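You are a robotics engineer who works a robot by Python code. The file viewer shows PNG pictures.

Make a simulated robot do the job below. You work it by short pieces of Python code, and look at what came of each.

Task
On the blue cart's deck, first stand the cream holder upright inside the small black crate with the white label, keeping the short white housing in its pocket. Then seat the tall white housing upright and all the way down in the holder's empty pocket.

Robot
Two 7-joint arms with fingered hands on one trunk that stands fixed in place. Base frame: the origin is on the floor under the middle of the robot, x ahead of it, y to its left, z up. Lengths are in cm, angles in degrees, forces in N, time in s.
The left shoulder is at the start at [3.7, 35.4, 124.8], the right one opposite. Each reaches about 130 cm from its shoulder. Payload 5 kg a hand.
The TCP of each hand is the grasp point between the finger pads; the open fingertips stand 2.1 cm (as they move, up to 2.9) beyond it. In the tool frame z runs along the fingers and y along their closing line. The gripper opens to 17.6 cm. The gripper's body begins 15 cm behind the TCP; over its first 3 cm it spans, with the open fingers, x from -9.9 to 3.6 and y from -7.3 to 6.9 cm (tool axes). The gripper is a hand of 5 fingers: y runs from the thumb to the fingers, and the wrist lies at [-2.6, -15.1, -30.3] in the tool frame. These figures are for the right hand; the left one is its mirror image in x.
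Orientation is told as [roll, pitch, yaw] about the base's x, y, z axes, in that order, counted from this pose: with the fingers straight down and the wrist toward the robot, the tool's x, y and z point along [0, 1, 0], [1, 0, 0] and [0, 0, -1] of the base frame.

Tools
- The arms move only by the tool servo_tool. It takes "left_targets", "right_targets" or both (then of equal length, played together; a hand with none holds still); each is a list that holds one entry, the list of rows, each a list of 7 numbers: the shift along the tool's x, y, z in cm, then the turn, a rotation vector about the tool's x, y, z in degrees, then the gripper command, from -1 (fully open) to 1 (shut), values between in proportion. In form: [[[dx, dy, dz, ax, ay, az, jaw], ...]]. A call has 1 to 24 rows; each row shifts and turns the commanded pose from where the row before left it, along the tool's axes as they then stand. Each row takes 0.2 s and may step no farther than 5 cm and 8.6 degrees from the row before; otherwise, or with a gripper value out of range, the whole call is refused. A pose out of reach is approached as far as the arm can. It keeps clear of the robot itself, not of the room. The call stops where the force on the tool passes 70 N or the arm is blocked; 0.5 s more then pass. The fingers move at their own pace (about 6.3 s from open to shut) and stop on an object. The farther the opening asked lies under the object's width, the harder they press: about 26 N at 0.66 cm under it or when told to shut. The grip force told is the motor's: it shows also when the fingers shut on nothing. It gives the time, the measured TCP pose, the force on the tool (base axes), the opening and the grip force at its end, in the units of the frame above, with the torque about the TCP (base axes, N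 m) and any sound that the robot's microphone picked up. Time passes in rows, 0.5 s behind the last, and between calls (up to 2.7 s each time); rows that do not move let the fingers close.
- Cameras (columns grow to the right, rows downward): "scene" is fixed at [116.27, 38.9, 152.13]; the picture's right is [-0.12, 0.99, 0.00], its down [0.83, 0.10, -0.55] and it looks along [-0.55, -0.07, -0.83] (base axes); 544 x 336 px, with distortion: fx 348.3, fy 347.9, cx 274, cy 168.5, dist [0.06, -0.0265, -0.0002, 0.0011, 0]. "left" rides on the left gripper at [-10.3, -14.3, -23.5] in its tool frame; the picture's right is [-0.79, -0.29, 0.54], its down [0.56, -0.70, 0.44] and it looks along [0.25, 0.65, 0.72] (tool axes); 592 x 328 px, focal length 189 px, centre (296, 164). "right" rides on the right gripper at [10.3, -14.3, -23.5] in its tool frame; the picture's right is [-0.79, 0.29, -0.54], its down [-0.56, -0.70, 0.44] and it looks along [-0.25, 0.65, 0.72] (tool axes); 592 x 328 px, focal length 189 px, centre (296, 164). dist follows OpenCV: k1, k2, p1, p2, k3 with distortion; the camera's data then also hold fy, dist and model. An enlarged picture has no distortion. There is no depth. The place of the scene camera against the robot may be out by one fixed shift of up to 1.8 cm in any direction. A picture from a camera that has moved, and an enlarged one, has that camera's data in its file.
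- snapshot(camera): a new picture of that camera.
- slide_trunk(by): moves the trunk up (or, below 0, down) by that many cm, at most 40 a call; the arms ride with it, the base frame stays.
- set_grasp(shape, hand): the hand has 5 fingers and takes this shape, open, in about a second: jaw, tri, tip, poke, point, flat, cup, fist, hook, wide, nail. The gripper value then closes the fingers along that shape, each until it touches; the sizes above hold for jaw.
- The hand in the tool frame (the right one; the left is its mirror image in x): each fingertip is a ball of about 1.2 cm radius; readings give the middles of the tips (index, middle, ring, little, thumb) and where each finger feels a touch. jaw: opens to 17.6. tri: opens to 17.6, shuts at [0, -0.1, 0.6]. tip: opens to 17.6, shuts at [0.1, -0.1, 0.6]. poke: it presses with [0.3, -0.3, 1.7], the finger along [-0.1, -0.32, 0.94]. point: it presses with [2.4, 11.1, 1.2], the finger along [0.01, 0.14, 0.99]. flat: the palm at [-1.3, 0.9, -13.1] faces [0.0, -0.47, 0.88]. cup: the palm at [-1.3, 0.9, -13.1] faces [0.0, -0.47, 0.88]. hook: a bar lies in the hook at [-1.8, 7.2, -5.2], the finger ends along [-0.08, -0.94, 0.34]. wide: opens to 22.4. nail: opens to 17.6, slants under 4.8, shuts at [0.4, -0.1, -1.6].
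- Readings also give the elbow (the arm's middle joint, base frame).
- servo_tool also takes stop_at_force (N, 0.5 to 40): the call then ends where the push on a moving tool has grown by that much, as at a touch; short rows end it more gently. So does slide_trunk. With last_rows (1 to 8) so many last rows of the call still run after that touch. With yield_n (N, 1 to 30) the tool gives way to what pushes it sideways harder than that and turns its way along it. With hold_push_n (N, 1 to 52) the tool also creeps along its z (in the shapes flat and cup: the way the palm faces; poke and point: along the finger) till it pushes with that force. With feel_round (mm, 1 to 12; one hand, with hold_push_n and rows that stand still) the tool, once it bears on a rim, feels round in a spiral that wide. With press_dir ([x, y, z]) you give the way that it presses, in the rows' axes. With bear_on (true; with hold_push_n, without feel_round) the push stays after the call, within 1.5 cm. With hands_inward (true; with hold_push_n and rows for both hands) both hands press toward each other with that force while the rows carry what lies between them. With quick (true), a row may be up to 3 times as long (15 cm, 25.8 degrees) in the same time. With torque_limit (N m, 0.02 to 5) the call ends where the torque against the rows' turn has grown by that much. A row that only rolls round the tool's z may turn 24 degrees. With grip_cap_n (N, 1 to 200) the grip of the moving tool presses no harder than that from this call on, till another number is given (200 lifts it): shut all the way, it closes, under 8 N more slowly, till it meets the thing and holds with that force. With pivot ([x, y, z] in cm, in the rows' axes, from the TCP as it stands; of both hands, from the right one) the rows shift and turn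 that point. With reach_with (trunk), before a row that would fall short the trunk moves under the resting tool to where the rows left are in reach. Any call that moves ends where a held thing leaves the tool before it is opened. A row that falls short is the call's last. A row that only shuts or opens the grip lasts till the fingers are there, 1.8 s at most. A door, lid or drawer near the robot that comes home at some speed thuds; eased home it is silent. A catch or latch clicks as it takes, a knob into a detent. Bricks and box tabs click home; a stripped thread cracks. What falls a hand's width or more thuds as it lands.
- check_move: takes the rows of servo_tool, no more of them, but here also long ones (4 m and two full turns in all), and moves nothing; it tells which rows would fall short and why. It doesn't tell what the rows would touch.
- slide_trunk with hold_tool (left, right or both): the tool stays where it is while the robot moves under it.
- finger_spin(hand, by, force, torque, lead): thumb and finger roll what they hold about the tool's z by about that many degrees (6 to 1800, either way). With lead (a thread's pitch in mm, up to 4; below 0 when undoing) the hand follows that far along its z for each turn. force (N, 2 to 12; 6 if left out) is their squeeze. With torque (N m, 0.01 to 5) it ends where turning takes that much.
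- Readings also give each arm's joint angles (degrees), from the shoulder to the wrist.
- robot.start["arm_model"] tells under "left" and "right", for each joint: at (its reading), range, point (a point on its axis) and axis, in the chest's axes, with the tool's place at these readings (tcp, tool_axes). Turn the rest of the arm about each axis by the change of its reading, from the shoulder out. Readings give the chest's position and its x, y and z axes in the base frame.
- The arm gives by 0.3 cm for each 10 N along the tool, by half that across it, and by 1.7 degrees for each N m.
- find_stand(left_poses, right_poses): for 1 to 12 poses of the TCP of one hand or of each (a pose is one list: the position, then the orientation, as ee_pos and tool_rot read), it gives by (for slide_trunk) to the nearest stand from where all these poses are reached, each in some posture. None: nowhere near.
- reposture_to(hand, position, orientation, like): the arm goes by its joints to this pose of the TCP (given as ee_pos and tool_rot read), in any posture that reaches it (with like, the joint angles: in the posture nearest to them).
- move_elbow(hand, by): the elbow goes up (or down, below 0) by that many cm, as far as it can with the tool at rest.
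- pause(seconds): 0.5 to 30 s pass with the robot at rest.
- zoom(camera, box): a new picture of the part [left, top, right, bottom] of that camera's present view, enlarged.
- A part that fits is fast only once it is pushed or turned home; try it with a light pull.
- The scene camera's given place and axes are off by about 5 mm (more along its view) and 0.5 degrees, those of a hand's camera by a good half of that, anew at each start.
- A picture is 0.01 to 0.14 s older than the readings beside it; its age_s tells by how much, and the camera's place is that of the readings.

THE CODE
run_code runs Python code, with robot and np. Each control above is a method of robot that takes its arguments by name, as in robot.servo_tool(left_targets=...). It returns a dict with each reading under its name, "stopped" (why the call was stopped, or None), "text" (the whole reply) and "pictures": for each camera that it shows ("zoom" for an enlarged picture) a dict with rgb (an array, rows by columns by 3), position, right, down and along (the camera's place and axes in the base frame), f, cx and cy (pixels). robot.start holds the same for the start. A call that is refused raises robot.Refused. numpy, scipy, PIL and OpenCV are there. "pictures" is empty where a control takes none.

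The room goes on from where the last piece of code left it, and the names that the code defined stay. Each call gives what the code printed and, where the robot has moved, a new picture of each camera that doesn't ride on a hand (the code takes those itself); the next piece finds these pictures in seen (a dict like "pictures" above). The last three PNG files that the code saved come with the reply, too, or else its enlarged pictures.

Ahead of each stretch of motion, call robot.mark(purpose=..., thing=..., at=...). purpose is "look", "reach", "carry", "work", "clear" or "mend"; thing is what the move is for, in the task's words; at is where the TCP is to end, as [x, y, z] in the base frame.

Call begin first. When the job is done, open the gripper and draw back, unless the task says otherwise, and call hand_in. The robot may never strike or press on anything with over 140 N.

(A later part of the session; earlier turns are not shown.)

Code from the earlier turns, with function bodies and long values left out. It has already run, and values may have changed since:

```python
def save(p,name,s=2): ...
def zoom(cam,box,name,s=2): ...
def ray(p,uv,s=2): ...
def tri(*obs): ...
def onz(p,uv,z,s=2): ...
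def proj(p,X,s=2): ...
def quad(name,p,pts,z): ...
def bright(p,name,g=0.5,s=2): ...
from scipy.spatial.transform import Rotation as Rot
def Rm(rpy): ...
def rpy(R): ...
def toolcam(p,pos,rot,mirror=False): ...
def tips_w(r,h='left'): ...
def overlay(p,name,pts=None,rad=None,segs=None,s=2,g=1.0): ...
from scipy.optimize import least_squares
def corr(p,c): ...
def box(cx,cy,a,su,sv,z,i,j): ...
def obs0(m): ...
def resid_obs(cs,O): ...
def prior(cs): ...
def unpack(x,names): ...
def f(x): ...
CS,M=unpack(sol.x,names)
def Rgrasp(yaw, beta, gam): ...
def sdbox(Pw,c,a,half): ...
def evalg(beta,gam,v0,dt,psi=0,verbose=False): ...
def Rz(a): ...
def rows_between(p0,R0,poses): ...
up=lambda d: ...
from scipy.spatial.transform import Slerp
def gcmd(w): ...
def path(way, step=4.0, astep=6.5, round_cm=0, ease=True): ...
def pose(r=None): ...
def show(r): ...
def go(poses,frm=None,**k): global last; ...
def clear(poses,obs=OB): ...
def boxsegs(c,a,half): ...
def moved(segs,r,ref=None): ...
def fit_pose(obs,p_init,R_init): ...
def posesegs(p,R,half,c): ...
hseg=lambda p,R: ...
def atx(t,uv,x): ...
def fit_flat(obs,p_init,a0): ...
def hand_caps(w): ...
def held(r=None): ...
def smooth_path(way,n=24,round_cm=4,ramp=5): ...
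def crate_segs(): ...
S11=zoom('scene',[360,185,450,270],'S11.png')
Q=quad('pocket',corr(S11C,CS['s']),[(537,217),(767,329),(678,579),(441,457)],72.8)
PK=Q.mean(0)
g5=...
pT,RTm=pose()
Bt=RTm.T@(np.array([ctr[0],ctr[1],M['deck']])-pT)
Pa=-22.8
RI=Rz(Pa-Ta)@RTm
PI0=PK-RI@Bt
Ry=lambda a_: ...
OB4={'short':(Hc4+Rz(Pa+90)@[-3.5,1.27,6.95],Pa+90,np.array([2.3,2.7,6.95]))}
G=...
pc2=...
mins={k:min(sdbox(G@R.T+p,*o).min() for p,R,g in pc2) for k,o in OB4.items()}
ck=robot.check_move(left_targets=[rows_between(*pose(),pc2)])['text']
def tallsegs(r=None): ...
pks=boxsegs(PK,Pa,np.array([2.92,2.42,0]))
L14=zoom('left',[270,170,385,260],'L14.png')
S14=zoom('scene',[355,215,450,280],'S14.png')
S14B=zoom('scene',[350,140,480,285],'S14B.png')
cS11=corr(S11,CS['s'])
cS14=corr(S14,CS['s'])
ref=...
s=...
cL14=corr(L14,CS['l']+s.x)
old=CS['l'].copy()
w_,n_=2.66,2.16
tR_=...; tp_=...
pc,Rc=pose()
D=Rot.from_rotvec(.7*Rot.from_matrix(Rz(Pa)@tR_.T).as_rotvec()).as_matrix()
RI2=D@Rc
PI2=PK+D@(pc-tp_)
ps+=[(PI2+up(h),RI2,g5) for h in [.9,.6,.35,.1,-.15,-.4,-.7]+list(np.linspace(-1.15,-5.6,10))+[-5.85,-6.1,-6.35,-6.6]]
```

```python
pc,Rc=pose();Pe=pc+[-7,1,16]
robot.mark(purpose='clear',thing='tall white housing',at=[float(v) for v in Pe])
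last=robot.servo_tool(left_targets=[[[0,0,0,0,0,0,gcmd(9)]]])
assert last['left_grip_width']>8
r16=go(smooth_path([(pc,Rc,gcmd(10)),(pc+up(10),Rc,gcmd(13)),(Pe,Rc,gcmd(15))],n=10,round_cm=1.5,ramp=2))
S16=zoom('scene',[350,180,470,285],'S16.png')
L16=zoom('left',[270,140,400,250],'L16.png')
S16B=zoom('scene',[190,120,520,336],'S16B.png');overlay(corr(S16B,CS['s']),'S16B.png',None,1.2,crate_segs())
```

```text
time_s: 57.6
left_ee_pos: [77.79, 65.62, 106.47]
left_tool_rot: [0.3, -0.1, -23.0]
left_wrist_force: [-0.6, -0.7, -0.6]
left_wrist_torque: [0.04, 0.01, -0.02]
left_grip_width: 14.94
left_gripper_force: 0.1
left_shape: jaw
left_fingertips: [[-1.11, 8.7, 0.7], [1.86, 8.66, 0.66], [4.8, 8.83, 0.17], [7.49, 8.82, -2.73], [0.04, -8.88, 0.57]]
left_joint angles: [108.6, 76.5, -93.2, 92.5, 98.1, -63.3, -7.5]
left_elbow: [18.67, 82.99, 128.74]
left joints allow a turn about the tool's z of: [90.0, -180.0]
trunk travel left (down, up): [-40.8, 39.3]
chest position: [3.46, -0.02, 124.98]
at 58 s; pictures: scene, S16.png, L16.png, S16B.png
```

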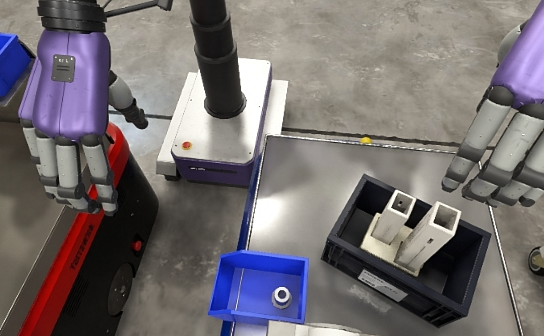

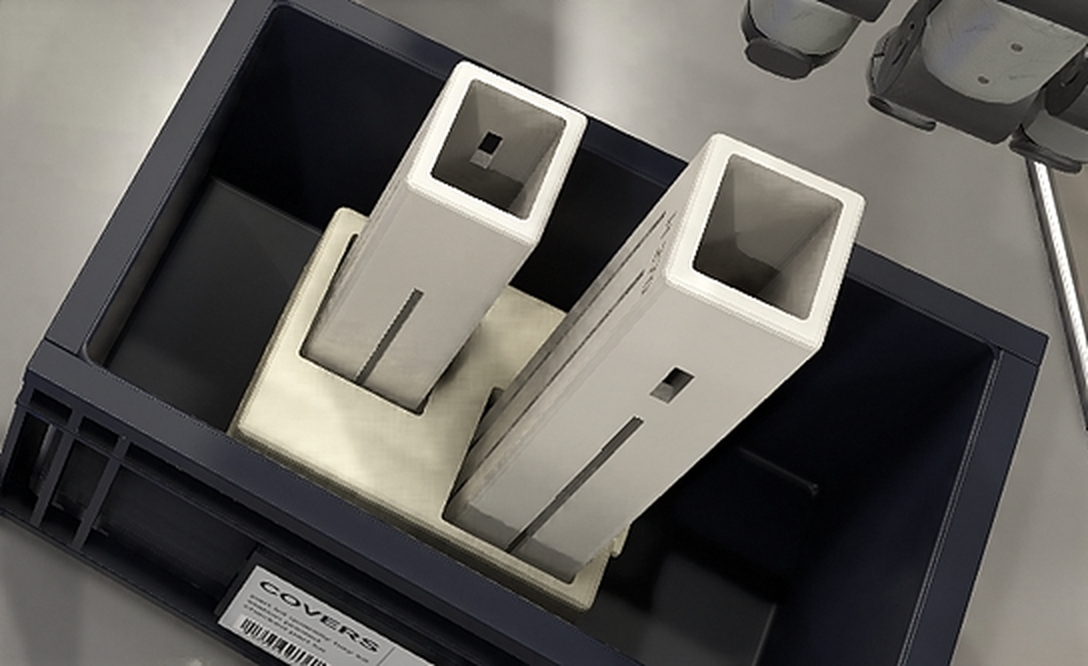

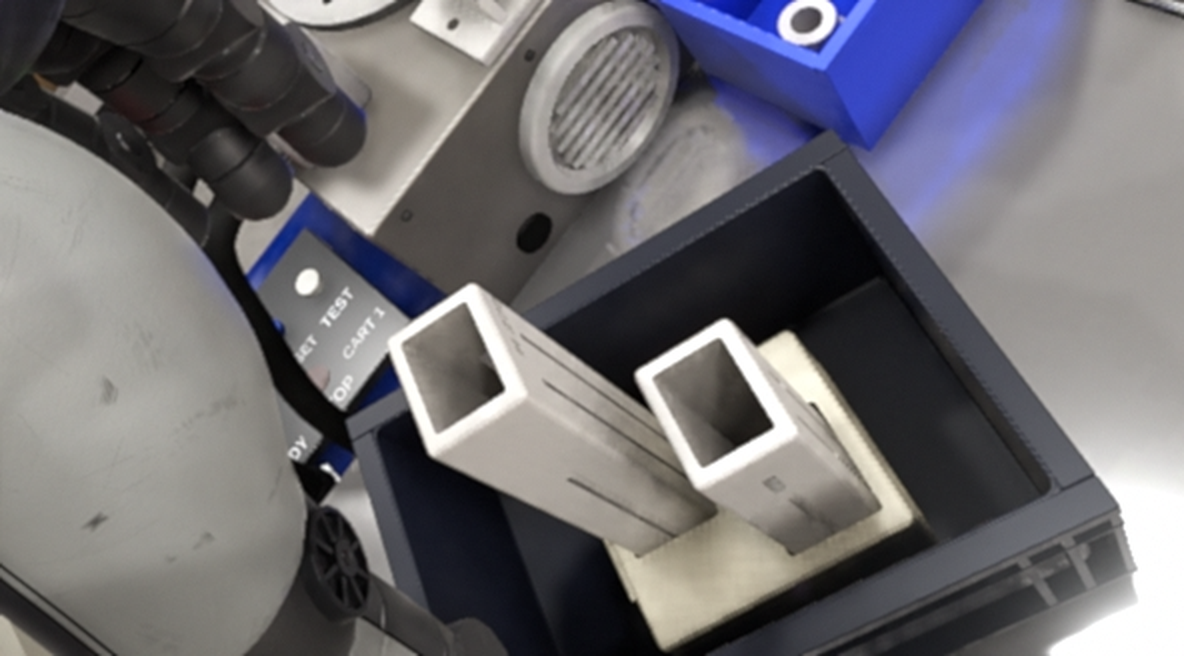

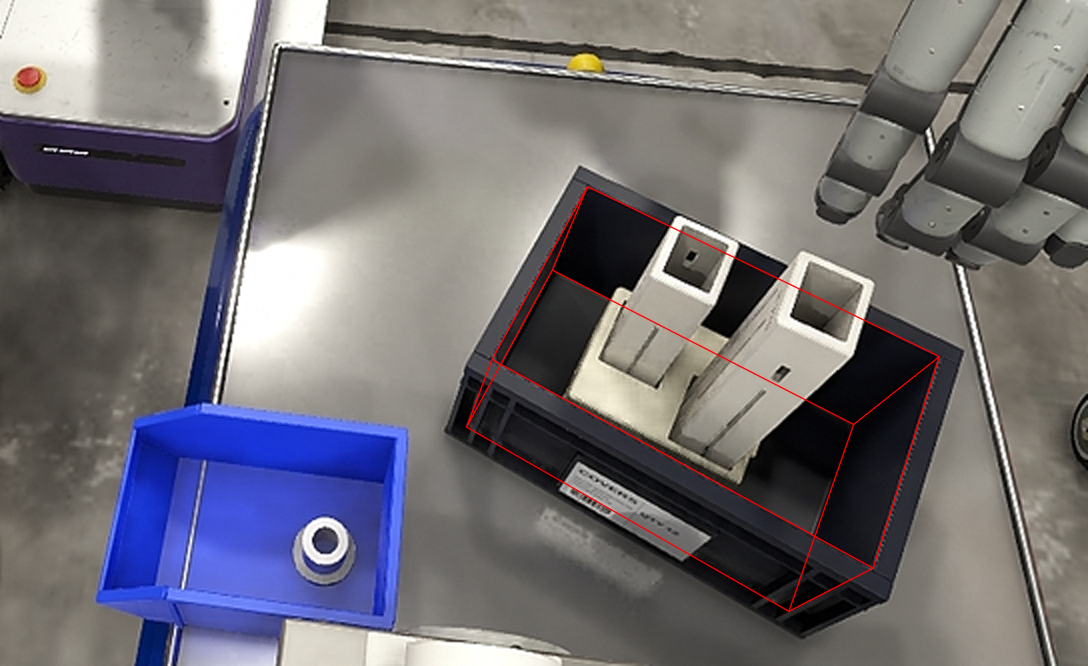

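```python
cS,cL=corr(S16,CS['s']),corr(L16,CS['l'])
T=np.array([tri((cS,a_),(cL,b_))[0] for a_,b_ in [((691,267),(464,300)),((733,153),(508,390)),((845,203),(440,435)),((805,322),(400,345))]])
Sx=np.array([tri((cS,a_),(cL,b_))[0] for a_,b_ in [((428,176),(718,336)),((473,77),(776,427)),((568,122),(703,468)),((527,222),(649,377))]])
print(T,Sx,'height diff',T[:,2].mean()-Sx[:,2].mean(),'tall top over pocket',T.mean(0)-PK)
```

```text
[[86.29 63.07 93.88]
 [82.39 64.68 93.79]
 [83.59 67.66 93.71]
 [87.53 66.08 93.74]] [[80.45 58.01 86.82]
 [76.52 59.66 86.82]
 [77.81 62.62 86.77]
 [81.73 61.02 86.85]] height diff 6.964365863371739 tall top over pocket [ 0.04  0.11 20.98]
at 58 s; pictures: none, as the robot has not moved
```

Request:
hand_in()

```text
Handed in.
```

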